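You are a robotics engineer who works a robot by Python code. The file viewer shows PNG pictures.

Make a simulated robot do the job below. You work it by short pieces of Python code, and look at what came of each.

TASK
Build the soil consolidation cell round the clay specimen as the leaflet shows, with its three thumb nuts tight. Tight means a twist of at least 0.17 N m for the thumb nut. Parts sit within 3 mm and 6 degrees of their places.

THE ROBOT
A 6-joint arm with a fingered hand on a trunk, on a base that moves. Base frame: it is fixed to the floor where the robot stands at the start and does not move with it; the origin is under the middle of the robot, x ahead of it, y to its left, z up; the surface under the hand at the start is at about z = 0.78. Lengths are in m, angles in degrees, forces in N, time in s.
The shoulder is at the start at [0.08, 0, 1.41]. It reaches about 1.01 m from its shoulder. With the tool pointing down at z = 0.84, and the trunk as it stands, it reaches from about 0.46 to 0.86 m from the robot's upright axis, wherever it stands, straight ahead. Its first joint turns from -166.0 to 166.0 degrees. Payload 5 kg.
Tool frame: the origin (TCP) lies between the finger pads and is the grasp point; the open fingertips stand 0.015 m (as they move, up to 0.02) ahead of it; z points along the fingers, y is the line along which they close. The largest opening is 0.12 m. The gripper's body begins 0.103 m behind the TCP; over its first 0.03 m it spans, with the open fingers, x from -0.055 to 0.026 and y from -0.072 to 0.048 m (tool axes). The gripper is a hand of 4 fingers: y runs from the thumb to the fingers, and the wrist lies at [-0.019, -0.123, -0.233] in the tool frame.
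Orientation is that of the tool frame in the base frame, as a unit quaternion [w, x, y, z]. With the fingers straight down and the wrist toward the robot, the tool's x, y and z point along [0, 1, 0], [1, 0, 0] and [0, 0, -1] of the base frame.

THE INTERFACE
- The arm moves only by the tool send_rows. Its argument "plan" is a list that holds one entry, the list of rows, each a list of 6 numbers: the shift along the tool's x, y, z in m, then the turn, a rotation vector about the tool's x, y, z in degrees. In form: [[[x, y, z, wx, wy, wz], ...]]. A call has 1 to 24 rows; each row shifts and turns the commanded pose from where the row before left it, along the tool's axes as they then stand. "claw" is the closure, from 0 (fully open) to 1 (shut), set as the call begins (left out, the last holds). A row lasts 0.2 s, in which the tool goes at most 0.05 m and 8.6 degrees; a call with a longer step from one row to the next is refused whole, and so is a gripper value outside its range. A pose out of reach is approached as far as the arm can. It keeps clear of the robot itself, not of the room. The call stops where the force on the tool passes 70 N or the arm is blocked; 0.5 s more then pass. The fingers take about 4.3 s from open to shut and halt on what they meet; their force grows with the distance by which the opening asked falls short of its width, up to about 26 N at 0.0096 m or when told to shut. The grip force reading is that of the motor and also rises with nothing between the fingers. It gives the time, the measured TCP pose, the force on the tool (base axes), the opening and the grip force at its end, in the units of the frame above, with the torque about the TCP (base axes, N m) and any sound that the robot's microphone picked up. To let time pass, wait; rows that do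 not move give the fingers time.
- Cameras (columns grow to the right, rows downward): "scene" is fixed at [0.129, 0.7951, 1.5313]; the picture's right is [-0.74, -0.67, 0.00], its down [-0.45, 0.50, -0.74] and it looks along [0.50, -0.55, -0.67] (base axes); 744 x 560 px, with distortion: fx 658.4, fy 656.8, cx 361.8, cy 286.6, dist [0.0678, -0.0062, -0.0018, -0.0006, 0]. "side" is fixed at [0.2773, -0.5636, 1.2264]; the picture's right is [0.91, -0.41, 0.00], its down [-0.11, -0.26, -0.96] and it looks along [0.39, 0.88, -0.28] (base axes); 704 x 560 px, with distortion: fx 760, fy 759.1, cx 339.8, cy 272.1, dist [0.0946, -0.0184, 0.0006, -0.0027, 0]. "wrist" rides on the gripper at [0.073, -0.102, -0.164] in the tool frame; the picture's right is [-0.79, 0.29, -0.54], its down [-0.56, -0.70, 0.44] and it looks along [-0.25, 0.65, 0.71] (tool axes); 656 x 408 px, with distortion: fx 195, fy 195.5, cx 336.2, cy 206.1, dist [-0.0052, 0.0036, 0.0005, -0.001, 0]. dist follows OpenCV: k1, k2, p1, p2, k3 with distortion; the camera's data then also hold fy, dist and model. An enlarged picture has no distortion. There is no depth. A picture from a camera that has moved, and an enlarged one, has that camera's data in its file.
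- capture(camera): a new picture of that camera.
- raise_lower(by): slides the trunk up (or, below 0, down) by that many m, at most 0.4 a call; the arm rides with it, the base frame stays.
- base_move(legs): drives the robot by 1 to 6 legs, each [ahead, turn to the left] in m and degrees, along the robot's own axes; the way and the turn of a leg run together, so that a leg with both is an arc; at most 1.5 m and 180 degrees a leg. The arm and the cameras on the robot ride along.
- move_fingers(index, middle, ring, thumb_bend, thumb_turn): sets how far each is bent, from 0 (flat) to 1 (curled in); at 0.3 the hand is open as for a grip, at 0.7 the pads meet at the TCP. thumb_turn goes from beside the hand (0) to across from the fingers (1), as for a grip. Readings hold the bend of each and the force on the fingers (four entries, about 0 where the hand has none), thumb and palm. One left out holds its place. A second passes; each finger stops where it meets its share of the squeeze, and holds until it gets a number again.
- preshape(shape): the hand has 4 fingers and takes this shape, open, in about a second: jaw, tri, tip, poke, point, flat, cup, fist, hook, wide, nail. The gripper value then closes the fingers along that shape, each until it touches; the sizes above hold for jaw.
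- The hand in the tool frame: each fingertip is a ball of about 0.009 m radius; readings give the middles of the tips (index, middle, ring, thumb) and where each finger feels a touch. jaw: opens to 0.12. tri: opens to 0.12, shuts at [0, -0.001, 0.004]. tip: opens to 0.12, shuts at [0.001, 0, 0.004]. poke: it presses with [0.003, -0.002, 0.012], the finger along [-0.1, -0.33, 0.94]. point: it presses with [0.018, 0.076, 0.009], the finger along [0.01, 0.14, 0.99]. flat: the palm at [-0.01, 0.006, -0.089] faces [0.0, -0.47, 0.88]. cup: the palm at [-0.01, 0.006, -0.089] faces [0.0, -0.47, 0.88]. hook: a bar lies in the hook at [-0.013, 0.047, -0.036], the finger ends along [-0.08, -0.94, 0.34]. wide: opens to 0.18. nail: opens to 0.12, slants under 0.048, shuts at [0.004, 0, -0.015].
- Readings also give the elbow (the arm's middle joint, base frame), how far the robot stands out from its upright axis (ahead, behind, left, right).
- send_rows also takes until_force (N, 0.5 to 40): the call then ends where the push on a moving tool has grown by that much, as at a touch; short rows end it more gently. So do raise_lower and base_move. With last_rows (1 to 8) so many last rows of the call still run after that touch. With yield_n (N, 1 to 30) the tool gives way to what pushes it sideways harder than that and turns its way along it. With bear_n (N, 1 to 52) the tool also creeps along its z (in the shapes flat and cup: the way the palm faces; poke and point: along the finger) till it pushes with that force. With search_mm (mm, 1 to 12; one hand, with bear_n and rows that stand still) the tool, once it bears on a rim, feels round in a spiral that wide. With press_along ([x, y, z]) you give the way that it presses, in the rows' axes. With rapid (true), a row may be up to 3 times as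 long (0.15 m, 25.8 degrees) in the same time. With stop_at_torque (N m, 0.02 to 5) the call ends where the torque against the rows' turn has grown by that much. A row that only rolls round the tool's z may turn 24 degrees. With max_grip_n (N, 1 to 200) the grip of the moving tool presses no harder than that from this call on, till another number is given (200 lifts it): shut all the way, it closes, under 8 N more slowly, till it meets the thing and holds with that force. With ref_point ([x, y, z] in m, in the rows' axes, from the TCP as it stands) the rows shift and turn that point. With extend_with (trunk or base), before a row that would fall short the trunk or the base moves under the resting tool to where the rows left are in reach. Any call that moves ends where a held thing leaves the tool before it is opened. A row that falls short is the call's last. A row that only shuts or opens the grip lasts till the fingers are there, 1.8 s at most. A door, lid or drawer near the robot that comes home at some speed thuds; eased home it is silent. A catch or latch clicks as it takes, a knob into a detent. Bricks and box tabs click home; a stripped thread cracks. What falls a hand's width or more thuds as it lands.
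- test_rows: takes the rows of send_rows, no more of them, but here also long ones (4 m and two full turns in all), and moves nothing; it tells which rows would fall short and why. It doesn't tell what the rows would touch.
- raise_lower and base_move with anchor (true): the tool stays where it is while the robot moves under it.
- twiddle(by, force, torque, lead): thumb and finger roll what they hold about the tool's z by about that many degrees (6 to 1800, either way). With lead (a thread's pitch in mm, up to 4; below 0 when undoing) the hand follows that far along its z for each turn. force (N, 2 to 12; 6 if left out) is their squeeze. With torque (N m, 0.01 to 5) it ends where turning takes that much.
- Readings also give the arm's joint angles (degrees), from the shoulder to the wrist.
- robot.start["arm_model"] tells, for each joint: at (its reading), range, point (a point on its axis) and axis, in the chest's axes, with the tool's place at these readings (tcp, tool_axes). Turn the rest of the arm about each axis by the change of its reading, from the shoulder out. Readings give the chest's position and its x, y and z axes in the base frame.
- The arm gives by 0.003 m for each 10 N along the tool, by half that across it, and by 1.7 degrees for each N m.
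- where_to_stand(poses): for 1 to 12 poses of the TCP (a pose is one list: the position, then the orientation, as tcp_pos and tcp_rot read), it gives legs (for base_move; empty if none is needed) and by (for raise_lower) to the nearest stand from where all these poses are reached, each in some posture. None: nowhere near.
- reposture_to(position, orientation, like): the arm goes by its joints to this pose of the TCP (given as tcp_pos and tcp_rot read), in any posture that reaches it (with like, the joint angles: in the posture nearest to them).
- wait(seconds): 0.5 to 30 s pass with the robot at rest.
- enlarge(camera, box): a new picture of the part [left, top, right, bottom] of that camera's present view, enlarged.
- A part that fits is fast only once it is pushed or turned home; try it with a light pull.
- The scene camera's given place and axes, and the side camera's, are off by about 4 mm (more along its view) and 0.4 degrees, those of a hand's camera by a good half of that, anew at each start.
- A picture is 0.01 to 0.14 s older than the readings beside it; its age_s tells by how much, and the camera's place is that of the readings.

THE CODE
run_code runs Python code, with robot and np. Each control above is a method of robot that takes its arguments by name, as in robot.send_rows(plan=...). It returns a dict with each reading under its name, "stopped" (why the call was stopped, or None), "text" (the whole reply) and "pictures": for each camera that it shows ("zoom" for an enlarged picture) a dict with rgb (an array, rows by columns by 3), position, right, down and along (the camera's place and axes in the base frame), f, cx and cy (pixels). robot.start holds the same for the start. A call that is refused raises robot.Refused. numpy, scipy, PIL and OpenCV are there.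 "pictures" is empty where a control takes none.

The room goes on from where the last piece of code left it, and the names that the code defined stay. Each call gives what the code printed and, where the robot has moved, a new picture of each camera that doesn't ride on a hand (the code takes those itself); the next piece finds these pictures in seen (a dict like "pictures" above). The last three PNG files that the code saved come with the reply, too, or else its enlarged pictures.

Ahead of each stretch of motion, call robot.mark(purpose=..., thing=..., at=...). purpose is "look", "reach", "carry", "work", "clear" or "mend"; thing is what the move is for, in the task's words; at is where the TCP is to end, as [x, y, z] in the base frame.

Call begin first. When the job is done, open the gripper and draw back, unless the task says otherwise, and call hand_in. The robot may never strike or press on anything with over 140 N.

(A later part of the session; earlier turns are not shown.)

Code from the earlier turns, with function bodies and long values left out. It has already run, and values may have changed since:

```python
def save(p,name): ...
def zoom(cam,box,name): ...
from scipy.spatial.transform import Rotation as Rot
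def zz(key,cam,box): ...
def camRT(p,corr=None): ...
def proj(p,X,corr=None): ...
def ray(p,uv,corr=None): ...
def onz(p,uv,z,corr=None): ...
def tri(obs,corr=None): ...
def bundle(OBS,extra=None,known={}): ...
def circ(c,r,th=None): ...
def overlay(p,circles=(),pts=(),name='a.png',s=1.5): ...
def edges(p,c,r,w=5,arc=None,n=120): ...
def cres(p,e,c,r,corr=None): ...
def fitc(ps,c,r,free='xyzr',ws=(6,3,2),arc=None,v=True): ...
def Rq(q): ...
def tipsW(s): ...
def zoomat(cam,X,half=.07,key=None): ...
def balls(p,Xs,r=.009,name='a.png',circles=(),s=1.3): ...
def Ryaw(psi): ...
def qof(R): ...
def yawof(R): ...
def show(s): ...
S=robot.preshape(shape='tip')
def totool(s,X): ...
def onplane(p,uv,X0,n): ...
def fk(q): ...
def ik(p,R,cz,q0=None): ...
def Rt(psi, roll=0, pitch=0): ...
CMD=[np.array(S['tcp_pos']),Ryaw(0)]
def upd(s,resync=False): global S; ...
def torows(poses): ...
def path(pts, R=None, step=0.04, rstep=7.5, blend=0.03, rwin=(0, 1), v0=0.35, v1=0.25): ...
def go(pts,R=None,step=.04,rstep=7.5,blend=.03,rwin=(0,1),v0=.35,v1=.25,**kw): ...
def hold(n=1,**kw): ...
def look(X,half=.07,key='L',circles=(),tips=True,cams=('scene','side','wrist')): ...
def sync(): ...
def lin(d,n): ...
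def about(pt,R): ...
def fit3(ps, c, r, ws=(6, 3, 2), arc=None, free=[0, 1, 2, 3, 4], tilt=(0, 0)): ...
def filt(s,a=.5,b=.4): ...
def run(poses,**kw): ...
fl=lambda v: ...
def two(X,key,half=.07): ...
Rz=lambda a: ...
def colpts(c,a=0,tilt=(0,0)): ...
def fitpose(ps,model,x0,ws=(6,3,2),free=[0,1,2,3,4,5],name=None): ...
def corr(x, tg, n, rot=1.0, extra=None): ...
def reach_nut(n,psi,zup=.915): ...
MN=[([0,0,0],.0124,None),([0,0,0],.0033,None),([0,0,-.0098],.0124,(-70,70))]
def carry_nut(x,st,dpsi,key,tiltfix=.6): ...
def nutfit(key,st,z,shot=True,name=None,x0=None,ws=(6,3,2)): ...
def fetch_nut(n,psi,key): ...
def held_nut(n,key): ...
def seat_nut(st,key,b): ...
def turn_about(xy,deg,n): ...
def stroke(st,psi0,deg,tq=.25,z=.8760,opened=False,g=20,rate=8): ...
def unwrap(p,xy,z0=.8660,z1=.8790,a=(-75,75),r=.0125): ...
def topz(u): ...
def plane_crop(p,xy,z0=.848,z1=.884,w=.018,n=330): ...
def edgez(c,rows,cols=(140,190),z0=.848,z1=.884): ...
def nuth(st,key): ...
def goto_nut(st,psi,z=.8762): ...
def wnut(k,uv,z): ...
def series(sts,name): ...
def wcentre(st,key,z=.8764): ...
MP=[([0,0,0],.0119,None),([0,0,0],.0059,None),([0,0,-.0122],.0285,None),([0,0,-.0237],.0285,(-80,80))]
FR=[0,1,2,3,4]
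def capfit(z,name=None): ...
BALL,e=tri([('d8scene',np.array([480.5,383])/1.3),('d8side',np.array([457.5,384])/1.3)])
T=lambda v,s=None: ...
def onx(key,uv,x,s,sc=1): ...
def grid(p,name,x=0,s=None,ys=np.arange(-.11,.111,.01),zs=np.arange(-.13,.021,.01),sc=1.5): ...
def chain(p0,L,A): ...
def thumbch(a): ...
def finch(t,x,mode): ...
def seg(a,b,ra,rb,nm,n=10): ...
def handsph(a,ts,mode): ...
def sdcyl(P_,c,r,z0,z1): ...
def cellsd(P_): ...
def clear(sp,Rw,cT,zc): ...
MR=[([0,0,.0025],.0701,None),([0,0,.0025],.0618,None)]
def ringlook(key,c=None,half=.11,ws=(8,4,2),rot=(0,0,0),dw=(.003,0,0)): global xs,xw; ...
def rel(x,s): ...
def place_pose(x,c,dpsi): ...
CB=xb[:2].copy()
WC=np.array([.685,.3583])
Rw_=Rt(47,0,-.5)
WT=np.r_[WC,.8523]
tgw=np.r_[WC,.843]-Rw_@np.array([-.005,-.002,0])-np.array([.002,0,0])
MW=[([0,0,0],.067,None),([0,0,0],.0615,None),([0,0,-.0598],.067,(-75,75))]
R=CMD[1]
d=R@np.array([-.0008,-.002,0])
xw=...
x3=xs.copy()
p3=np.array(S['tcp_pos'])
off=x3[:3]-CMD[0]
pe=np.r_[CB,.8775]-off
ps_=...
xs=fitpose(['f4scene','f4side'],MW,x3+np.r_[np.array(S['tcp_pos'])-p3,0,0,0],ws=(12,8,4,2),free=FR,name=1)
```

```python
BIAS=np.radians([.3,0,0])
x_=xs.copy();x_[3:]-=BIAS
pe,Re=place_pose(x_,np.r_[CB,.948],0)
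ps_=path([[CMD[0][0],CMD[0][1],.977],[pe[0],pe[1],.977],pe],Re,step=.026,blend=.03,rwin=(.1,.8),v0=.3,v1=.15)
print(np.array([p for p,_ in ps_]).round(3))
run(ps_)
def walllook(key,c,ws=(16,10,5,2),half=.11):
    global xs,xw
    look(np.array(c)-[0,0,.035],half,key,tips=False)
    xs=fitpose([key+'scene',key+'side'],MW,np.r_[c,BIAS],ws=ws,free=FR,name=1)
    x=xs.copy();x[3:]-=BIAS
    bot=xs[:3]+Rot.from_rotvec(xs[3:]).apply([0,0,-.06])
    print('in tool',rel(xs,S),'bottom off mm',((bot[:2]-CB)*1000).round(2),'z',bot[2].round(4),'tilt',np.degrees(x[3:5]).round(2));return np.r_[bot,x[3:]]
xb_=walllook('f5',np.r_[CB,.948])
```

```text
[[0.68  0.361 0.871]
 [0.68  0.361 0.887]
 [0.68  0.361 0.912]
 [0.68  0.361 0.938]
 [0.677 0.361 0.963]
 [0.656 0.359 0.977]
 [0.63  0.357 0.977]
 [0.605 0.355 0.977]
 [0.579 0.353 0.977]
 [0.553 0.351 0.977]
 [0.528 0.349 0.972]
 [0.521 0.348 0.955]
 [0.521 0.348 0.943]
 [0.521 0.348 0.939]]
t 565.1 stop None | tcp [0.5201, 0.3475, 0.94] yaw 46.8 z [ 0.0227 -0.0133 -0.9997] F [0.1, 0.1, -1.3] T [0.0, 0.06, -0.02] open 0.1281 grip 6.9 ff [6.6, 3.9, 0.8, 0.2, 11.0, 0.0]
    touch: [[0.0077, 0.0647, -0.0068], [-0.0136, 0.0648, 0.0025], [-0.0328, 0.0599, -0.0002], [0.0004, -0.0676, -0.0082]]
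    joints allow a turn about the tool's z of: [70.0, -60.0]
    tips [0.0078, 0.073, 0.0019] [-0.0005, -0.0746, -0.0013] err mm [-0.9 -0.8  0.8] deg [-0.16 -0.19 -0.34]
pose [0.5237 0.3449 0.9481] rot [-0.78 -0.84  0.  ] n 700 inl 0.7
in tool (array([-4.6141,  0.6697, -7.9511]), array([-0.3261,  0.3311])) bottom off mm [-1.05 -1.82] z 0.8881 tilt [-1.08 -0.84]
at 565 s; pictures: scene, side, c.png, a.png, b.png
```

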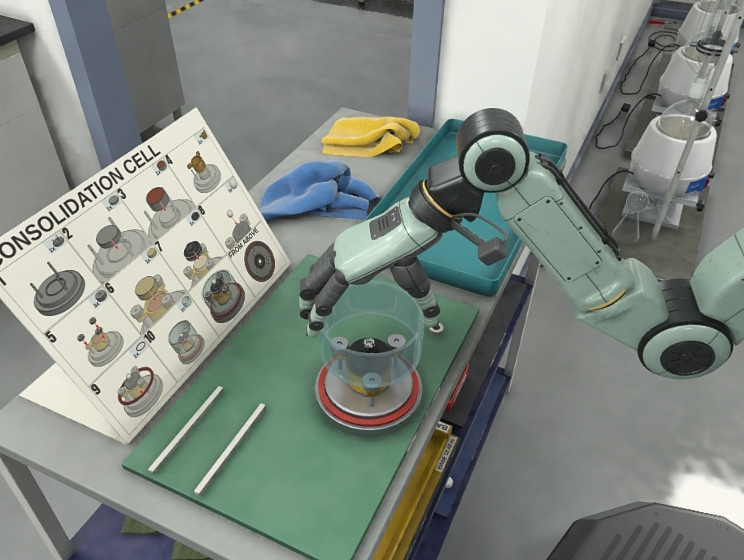

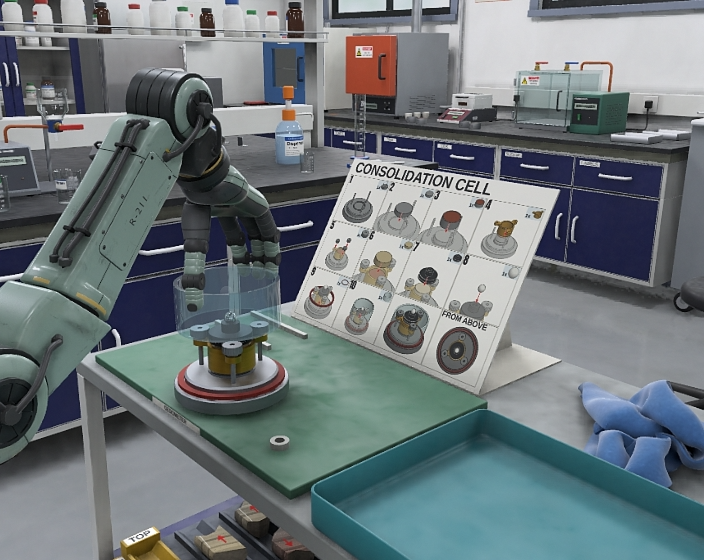

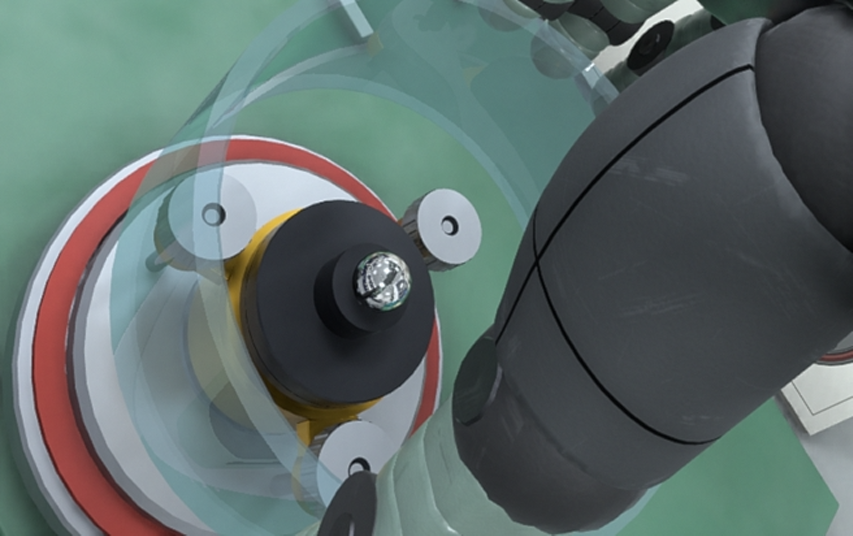

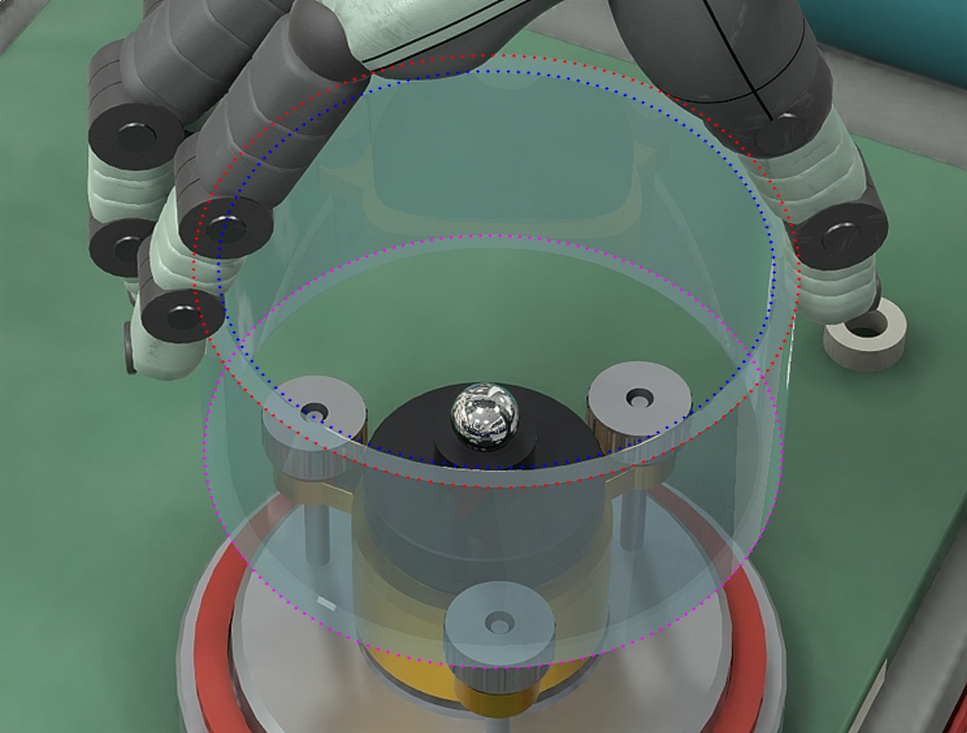

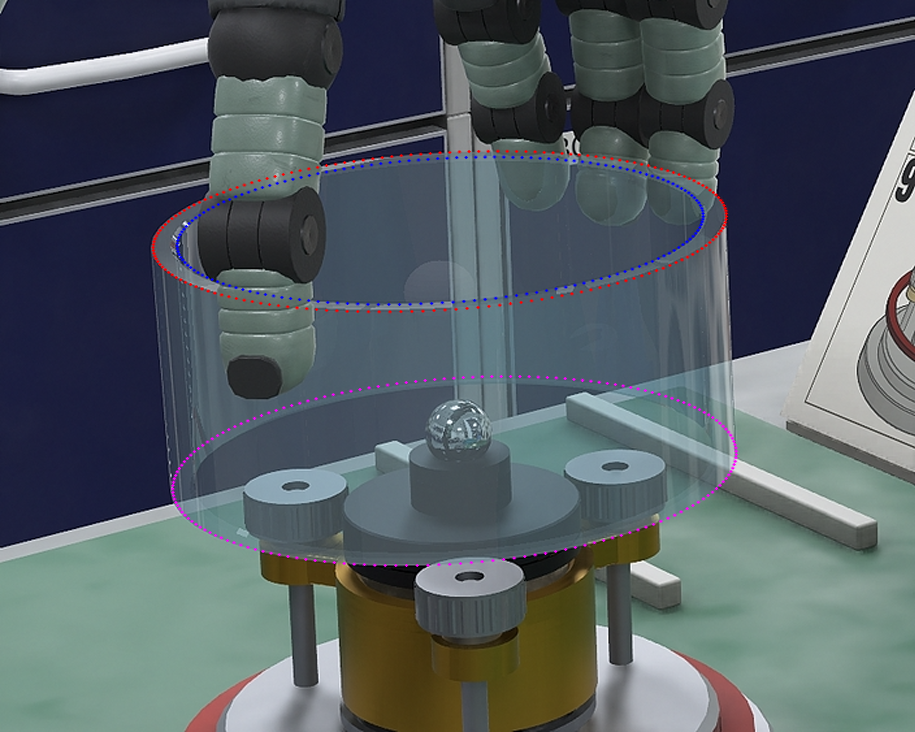

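```python
run(corr(xb_,np.r_[CB,.881],2,rot=.8,extra=(-.051,10)),until_force=2.5)
xb_=walllook('f6',np.r_[CB,S['tcp_pos'][2]+.008])
```

```text
t 567.9 stop None | tcp [0.523, 0.3491, 0.8811] yaw 46.9 z [ 0.0078  0.0034 -1.    ] F [-0.2, 0.4, -0.5] T [-0.01, -0.03, 0.01] open 0.128 grip 6.9 ff [6.6, 3.9, 0.7, 0.0, 11.0, 0.0]
    touch: [[0.0081, 0.0653, -0.007], [-0.0132, 0.0652, 0.0028], [-0.0322, 0.0601, -0.0002], [0.0, -0.0671, -0.0085]]
    joints allow a turn about the tool's z of: [80.0, -70.0]
    tips [0.0078, 0.073, 0.0019] [-0.0005, -0.0746, -0.0013] err mm [ 0.8  0.2 -0.5] deg [-0.01  0.07 -0.09]
pose [0.5273 0.3465 0.89  ] rot [0.04 0.11 0.  ] n 635 inl 0.74
in tool (array([-4.9722,  1.1176, -8.8771]), array([-0.2962,  0.4926])) bottom off mm [1.55 0.59] z 0.83 tilt [-0.26  0.11]
at 568 s; pictures: scene, side, c.png, a.png, b.png
```

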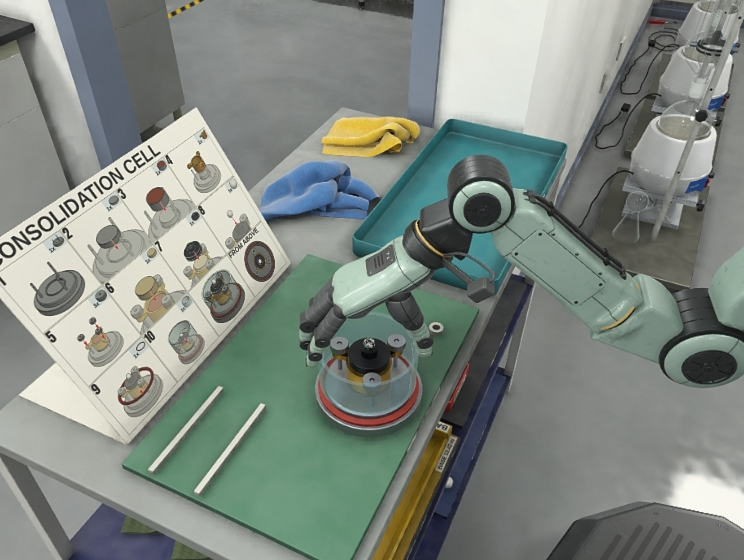

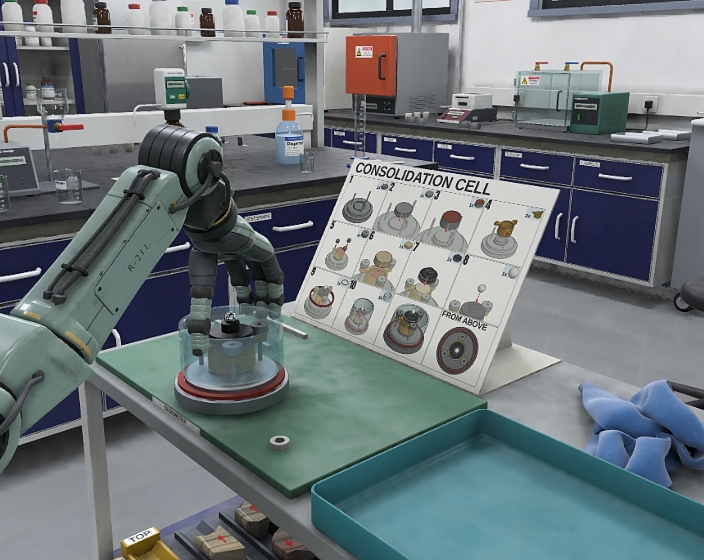

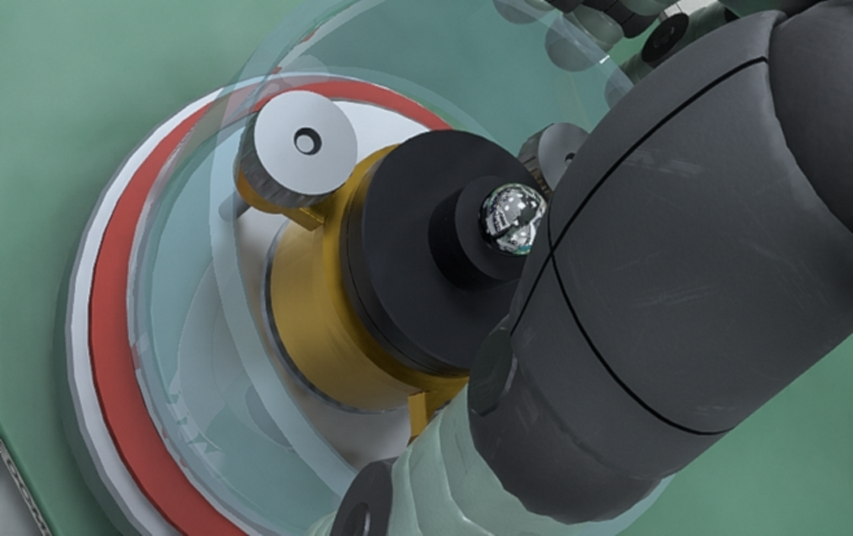

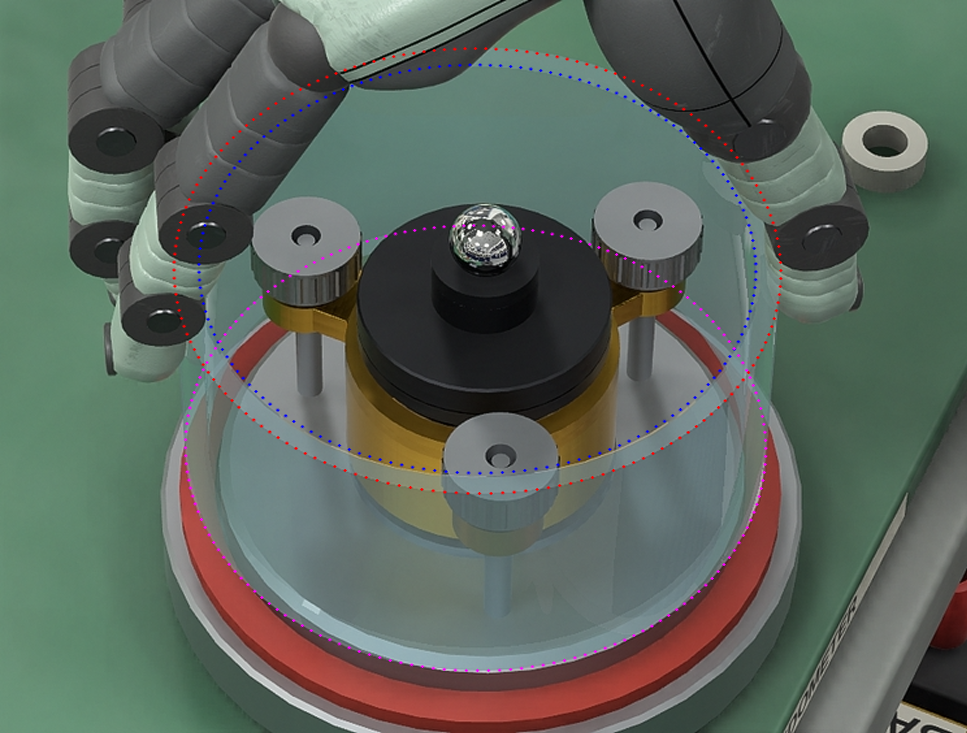

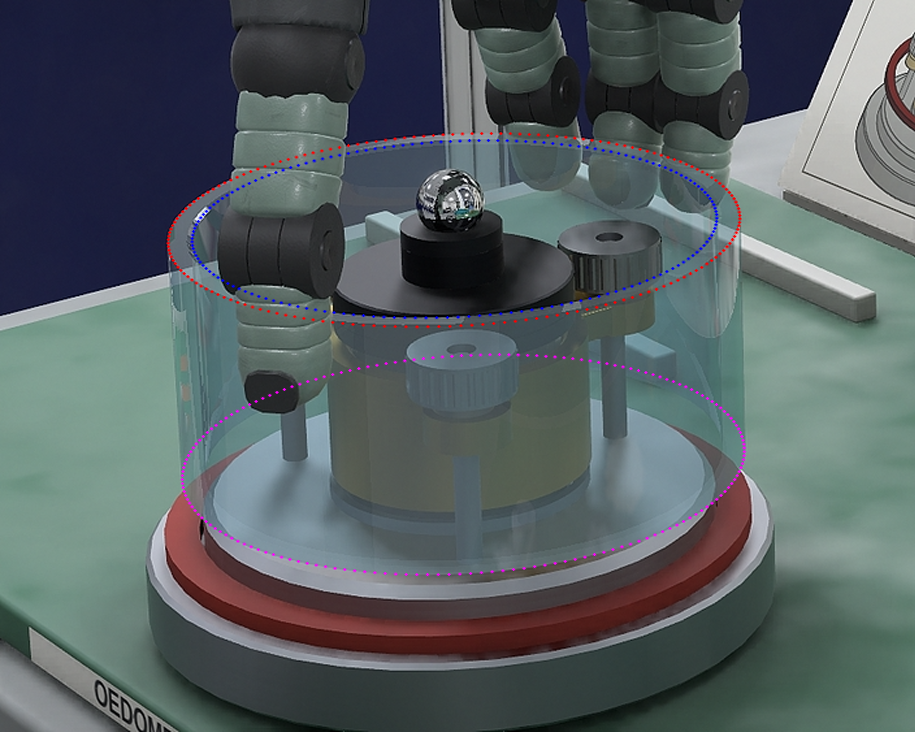

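```python
run(corr(xb_,np.r_[CB,.8265],2,rot=0,extra=(-.0115,7)),until_force=3)
xb_=walllook('f7',np.r_[CB,S['tcp_pos'][2]+.009],ws=(10,5,2))
```

```text
t 570.7 stop stopped in row 9: the force on the tool changed by as much as was asked; the commanded pose now lies on the row's line, as far along as the tool got | tcp [0.5202, 0.3502, 0.8682] yaw 46.9 z [ 0.013   0.0056 -0.9999] F [0.4, 1.1, -1.9] T [0.08, 0.0, 0.01] open 0.1287 grip 6.8 ff [6.3, 3.2, 1.2, 0.0, 10.1, 0.1]
    touch: [[0.0072, 0.0646, -0.0076], [-0.0128, 0.0649, 0.0042], [-0.0314, 0.0586, 0.0003], [0.0003, -0.067, -0.0084]]
    joints allow a turn about the tool's z of: [90.0, -80.0]
    stopped in row 9: the force on the tool changed by as much as was asked; the commanded pose now lies on the row's line, as far along as the tool got
    tips [0.0078, 0.073, 0.0019] [0.0014, -0.0756, -0.0008] err mm [0. 0. 0.] deg [ 0.12 -0.25 -0.06]
pose [0.5252 0.3459 0.8769] rot [ 0.25 -0.07  0.  ] n 653 inl 0.77
in tool (array([-6.6447,  0.417 , -8.7016]), array([-0.4416,  0.516 ])) bottom off mm [-0.37  0.24] z 0.8169 tilt [-0.05 -0.07]
at 571 s; pictures: scene, side, c.png, a.png, b.png
```

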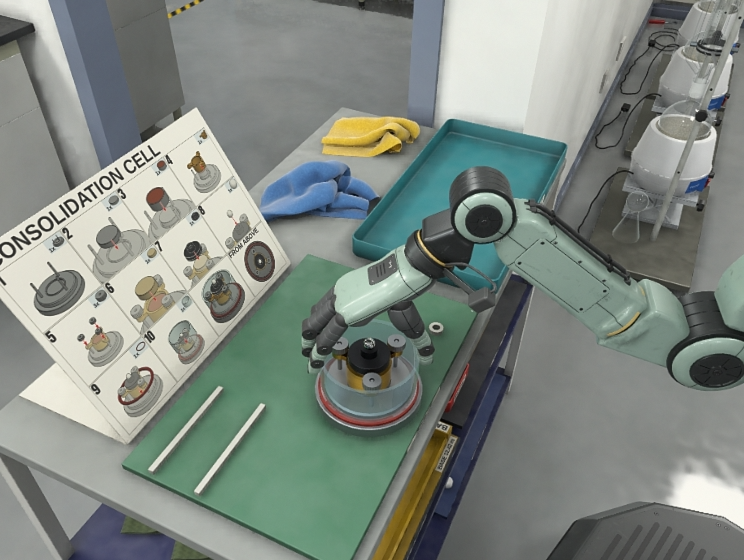

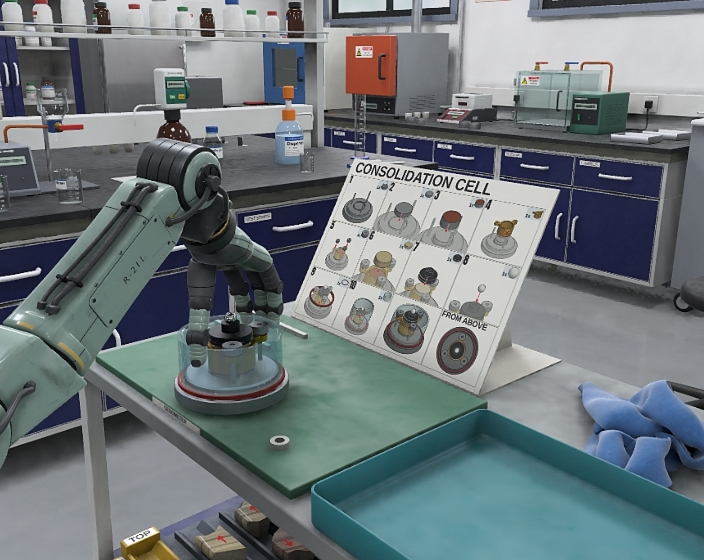

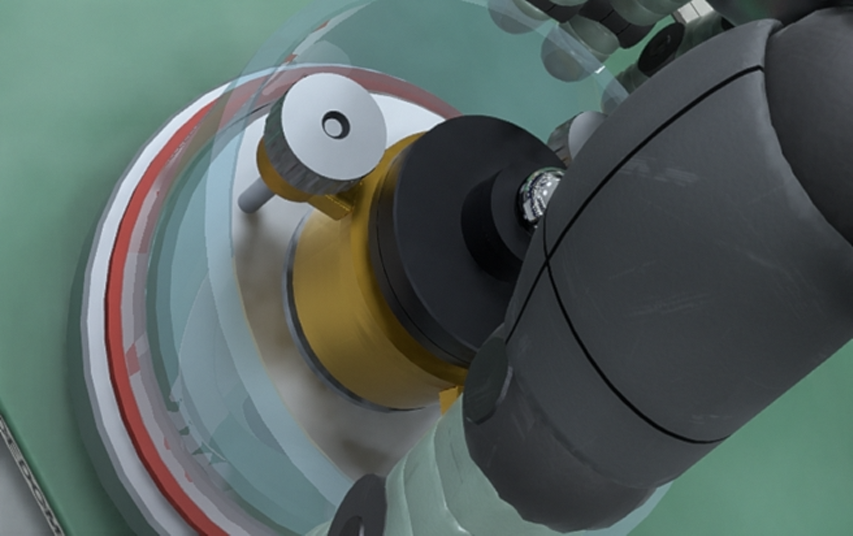

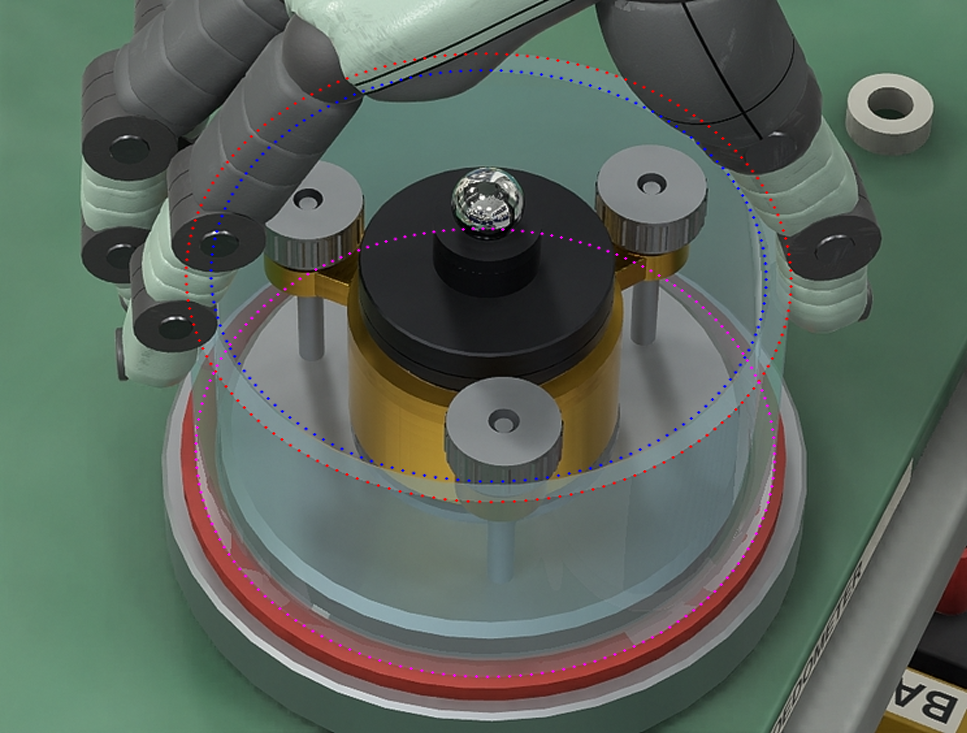

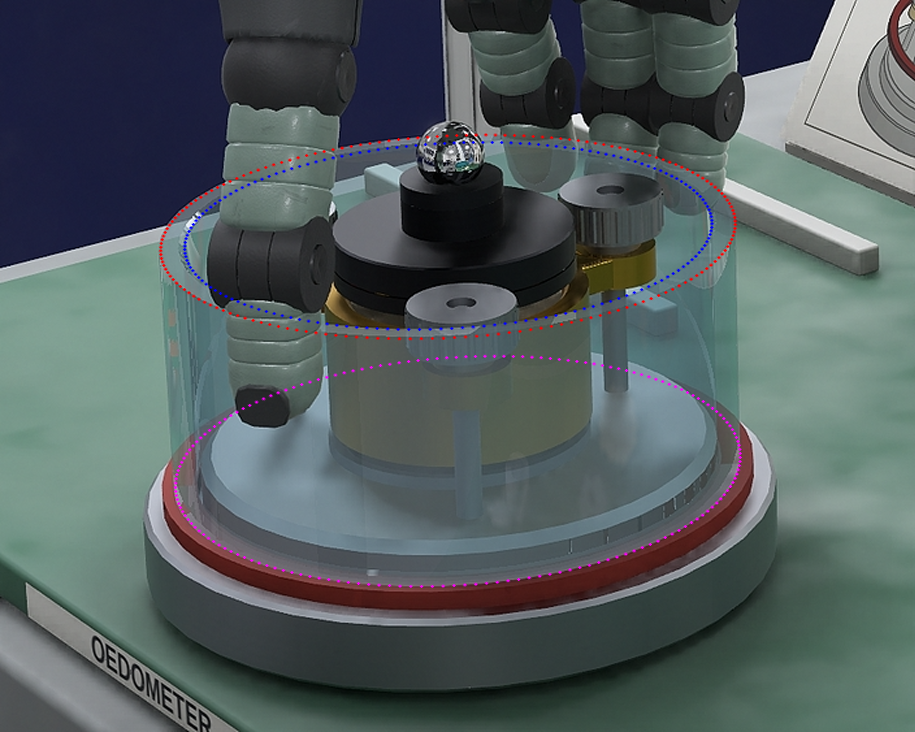

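```python
end=np.array([.56,.16,.99])
robot.mark(purpose="clear",thing="clear wall",at=fl(end))
hold(1,claw=.15)
if max(S['finger forces'])<.5:
    ps_=path([CMD[0]+[0,0,.095],end],Rt(25),step=.035,blend=.035,rwin=(.3,1),v0=.2,v1=.2)
    print(robot.test_rows(plan=[torows(ps_)])['text'])
    run(ps_,claw=0)
```

```text
t 572.0 stop None | tcp [0.5202, 0.3503, 0.8681] yaw 46.8 z [ 0.013   0.0056 -0.9999] F [1.0, 0.1, -0.7] T [0.01, 0.0, 0.0] open 0.1534 grip 0.2 ff [0.1, 0.1, 0.0, 0.0, 0.0, 0.1]
    mean force: [-0.04, -0.51, -0.14]
    joints allow a turn about the tool's z of: [90.0, -80.0]
    tips [0.0075, 0.0853, -0.0073] [-0.0011, -0.0868, -0.0083] err mm [ 0.   0.1 -0.1] deg [ 0.07 -0.15 -0.14]
every row is in reach
fingertips at the last pose, as now bent (base frame): [[0.635, 0.203, 0.997], [0.645, 0.183, 0.996], [0.653, 0.162, 0.999], [0.483, 0.122, 0.999]]
t 574.6 stop None | tcp [0.5608, 0.1586, 0.9903] yaw 25.2 z [-0.0044  0.0005 -1.    ] F [-0.6, 1.0, 0.3] T [0.03, 0.01, -0.01] open 0.1801 grip 0.1 ff [0.1, 0.0, 0.0, 0.0, 0.1, 0.0]
    joints allow a turn about the tool's z of: [30.0, -20.0]
    tips [0.0083, 0.0978, -0.0191] [0.0002, -0.101, -0.019] err mm [ 0.8 -1.4  0.3] deg [0.03 0.25 0.16]
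at 575 s; pictures: scene, side
```

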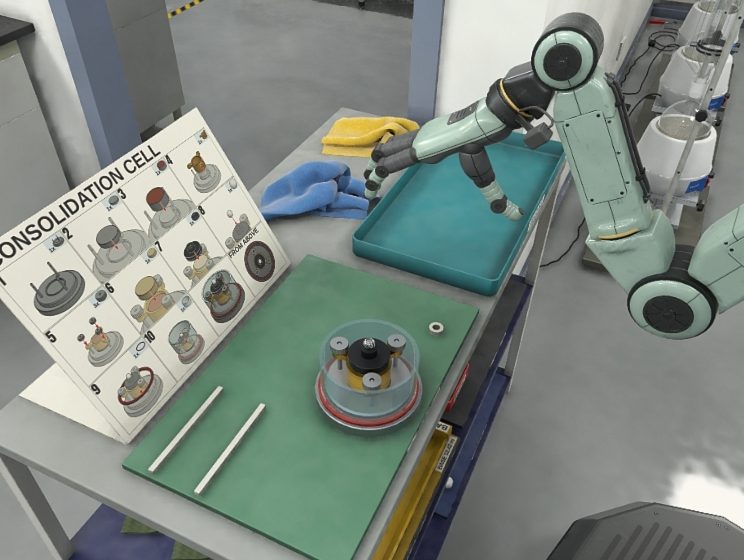

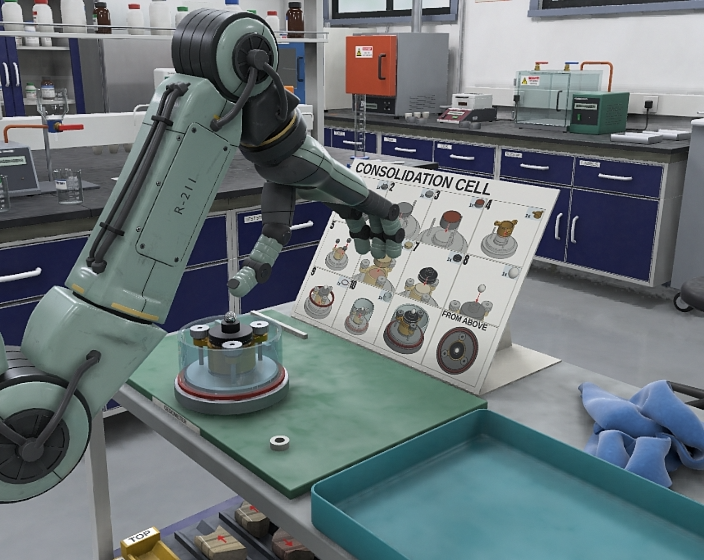

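```python
ps=two(np.r_[CB,.85],'g',.095);K=['gscene','gside']
def rep(n,x): print('   ->',n,'off mm',((x[:2]-xb2[:2])*1000).round(1),'z',x[2].round(4))
xb2=fitpose(K,[([0,0,0],.075,None),([0,0,-.02],.075,(-75,75))],np.r_[CB,.8125,0,0,0],ws=(4,2),free=[0,1,2])
rep('wall',fitpose(K,MW,np.r_[CB,.877,BIAS],ws=(6,3,2),free=FR))
rep('seal',fitpose(K,MR[:1],np.r_[.5256,.3465,.8146,BIAS],ws=(4,2),free=FR))
rep('cap',fitpose(K,MP,np.r_[.5258,.3449,.8902,0,0,0],ws=(4,2),free=FR))
for a in (16.3,136.3,256.3):
    fitpose(K,MN,np.r_[CB+.045*np.array([np.cos(np.radians(a)),np.sin(np.radians(a))]),.8764,0,0,0],ws=(5,3,2),free=[0,1,2])
balls(ps[0],[BALL],r=.008,name='a.png');balls(ps[1],[BALL],r=.008,name='b.png')
p=zoomat('side',[.83,.37,.83],.1,'leafend');overlay(p,name='c.png',s=1.3)
```

```text
pose [0.5253 0.3463 0.8127] rot [0. 0. 0.] n 186 inl 0.68
pose [0.5253 0.3459 0.8769] rot [ 0.3  -0.14  0.  ] n 667 inl 0.78
   -> wall off mm [ 0.1 -0.4] z 0.8769
pose [0.5256 0.3466 0.8145] rot [ 0.24 -0.05  0.  ] n 225 inl 0.8
   -> seal off mm [0.3 0.3] z 0.8145
pose [0.5259 0.3456 0.8902] rot [ 0.44 -0.1   0.  ] n 569 inl 0.8
   -> cap off mm [ 0.7 -0.7] z 0.8902
pose [0.5689 0.3582 0.8764] rot [0. 0. 0.] n 297 inl 0.85
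pose [0.493  0.3767 0.8765] rot [0. 0. 0.] n 298 inl 0.76
pose [0.5149 0.3018 0.8762] rot [0. 0. 0.] n 292 inl 0.81
at 575 s; pictures: a.png, b.png, c.png
```

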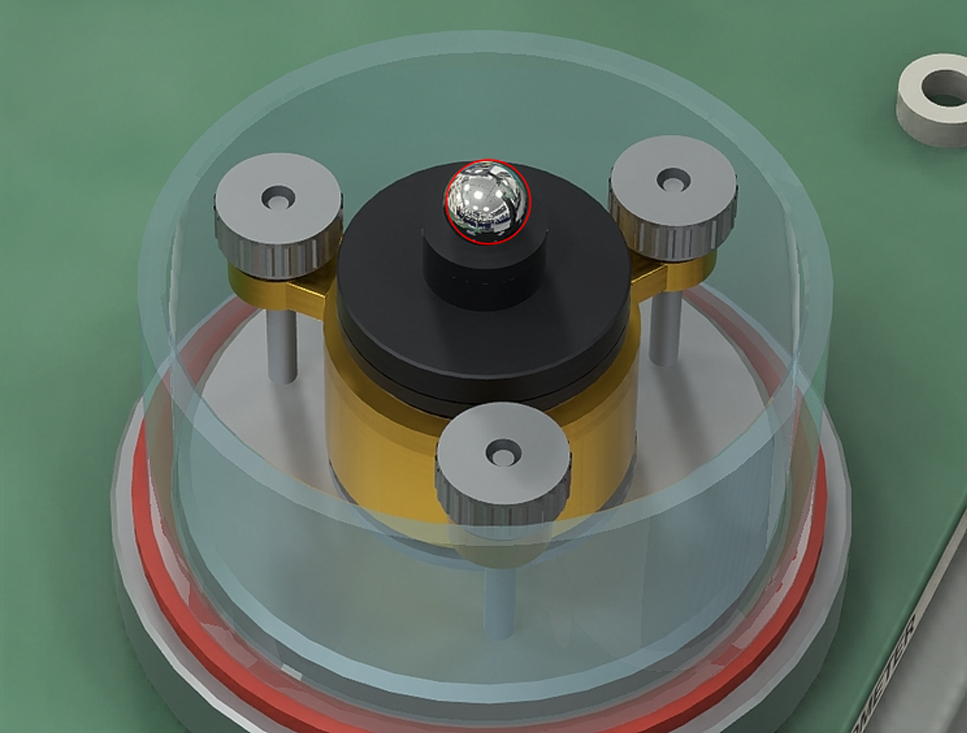

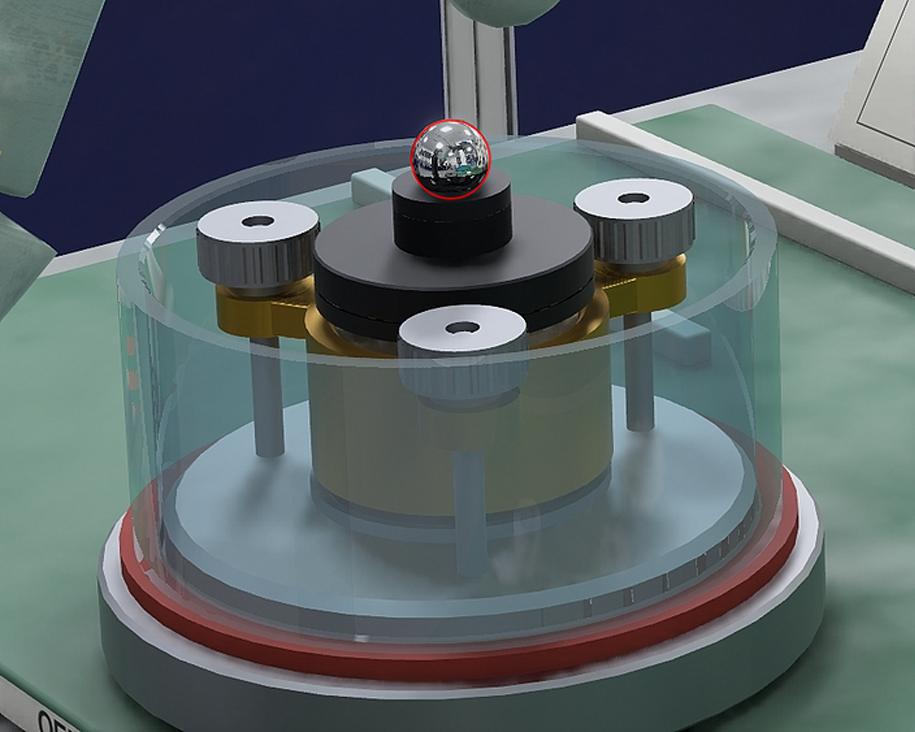

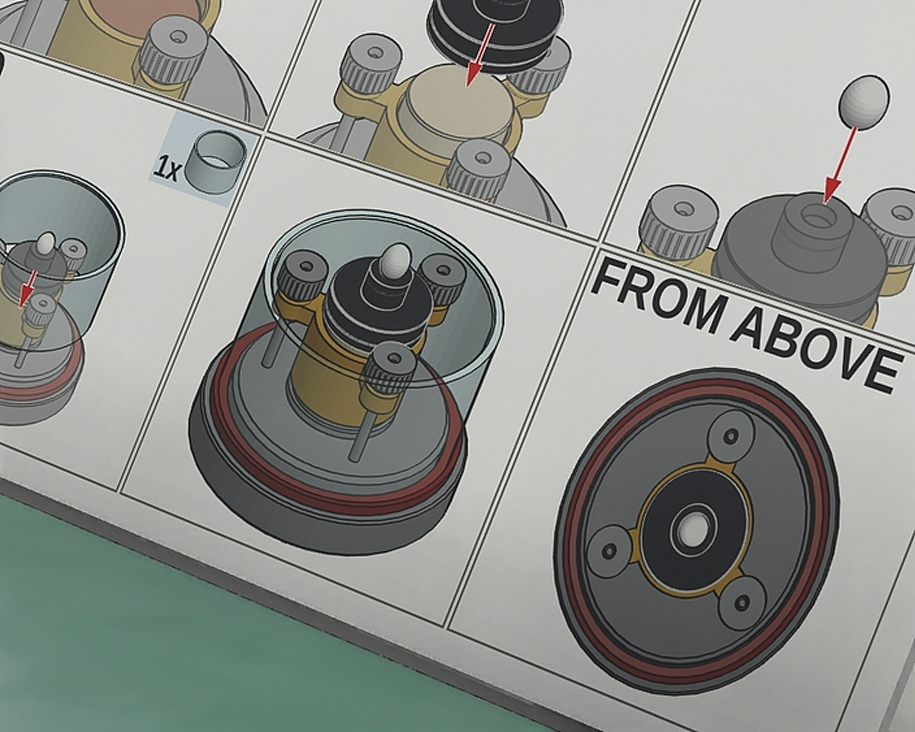

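Request:
hand_in()

```text
Handed in.
```

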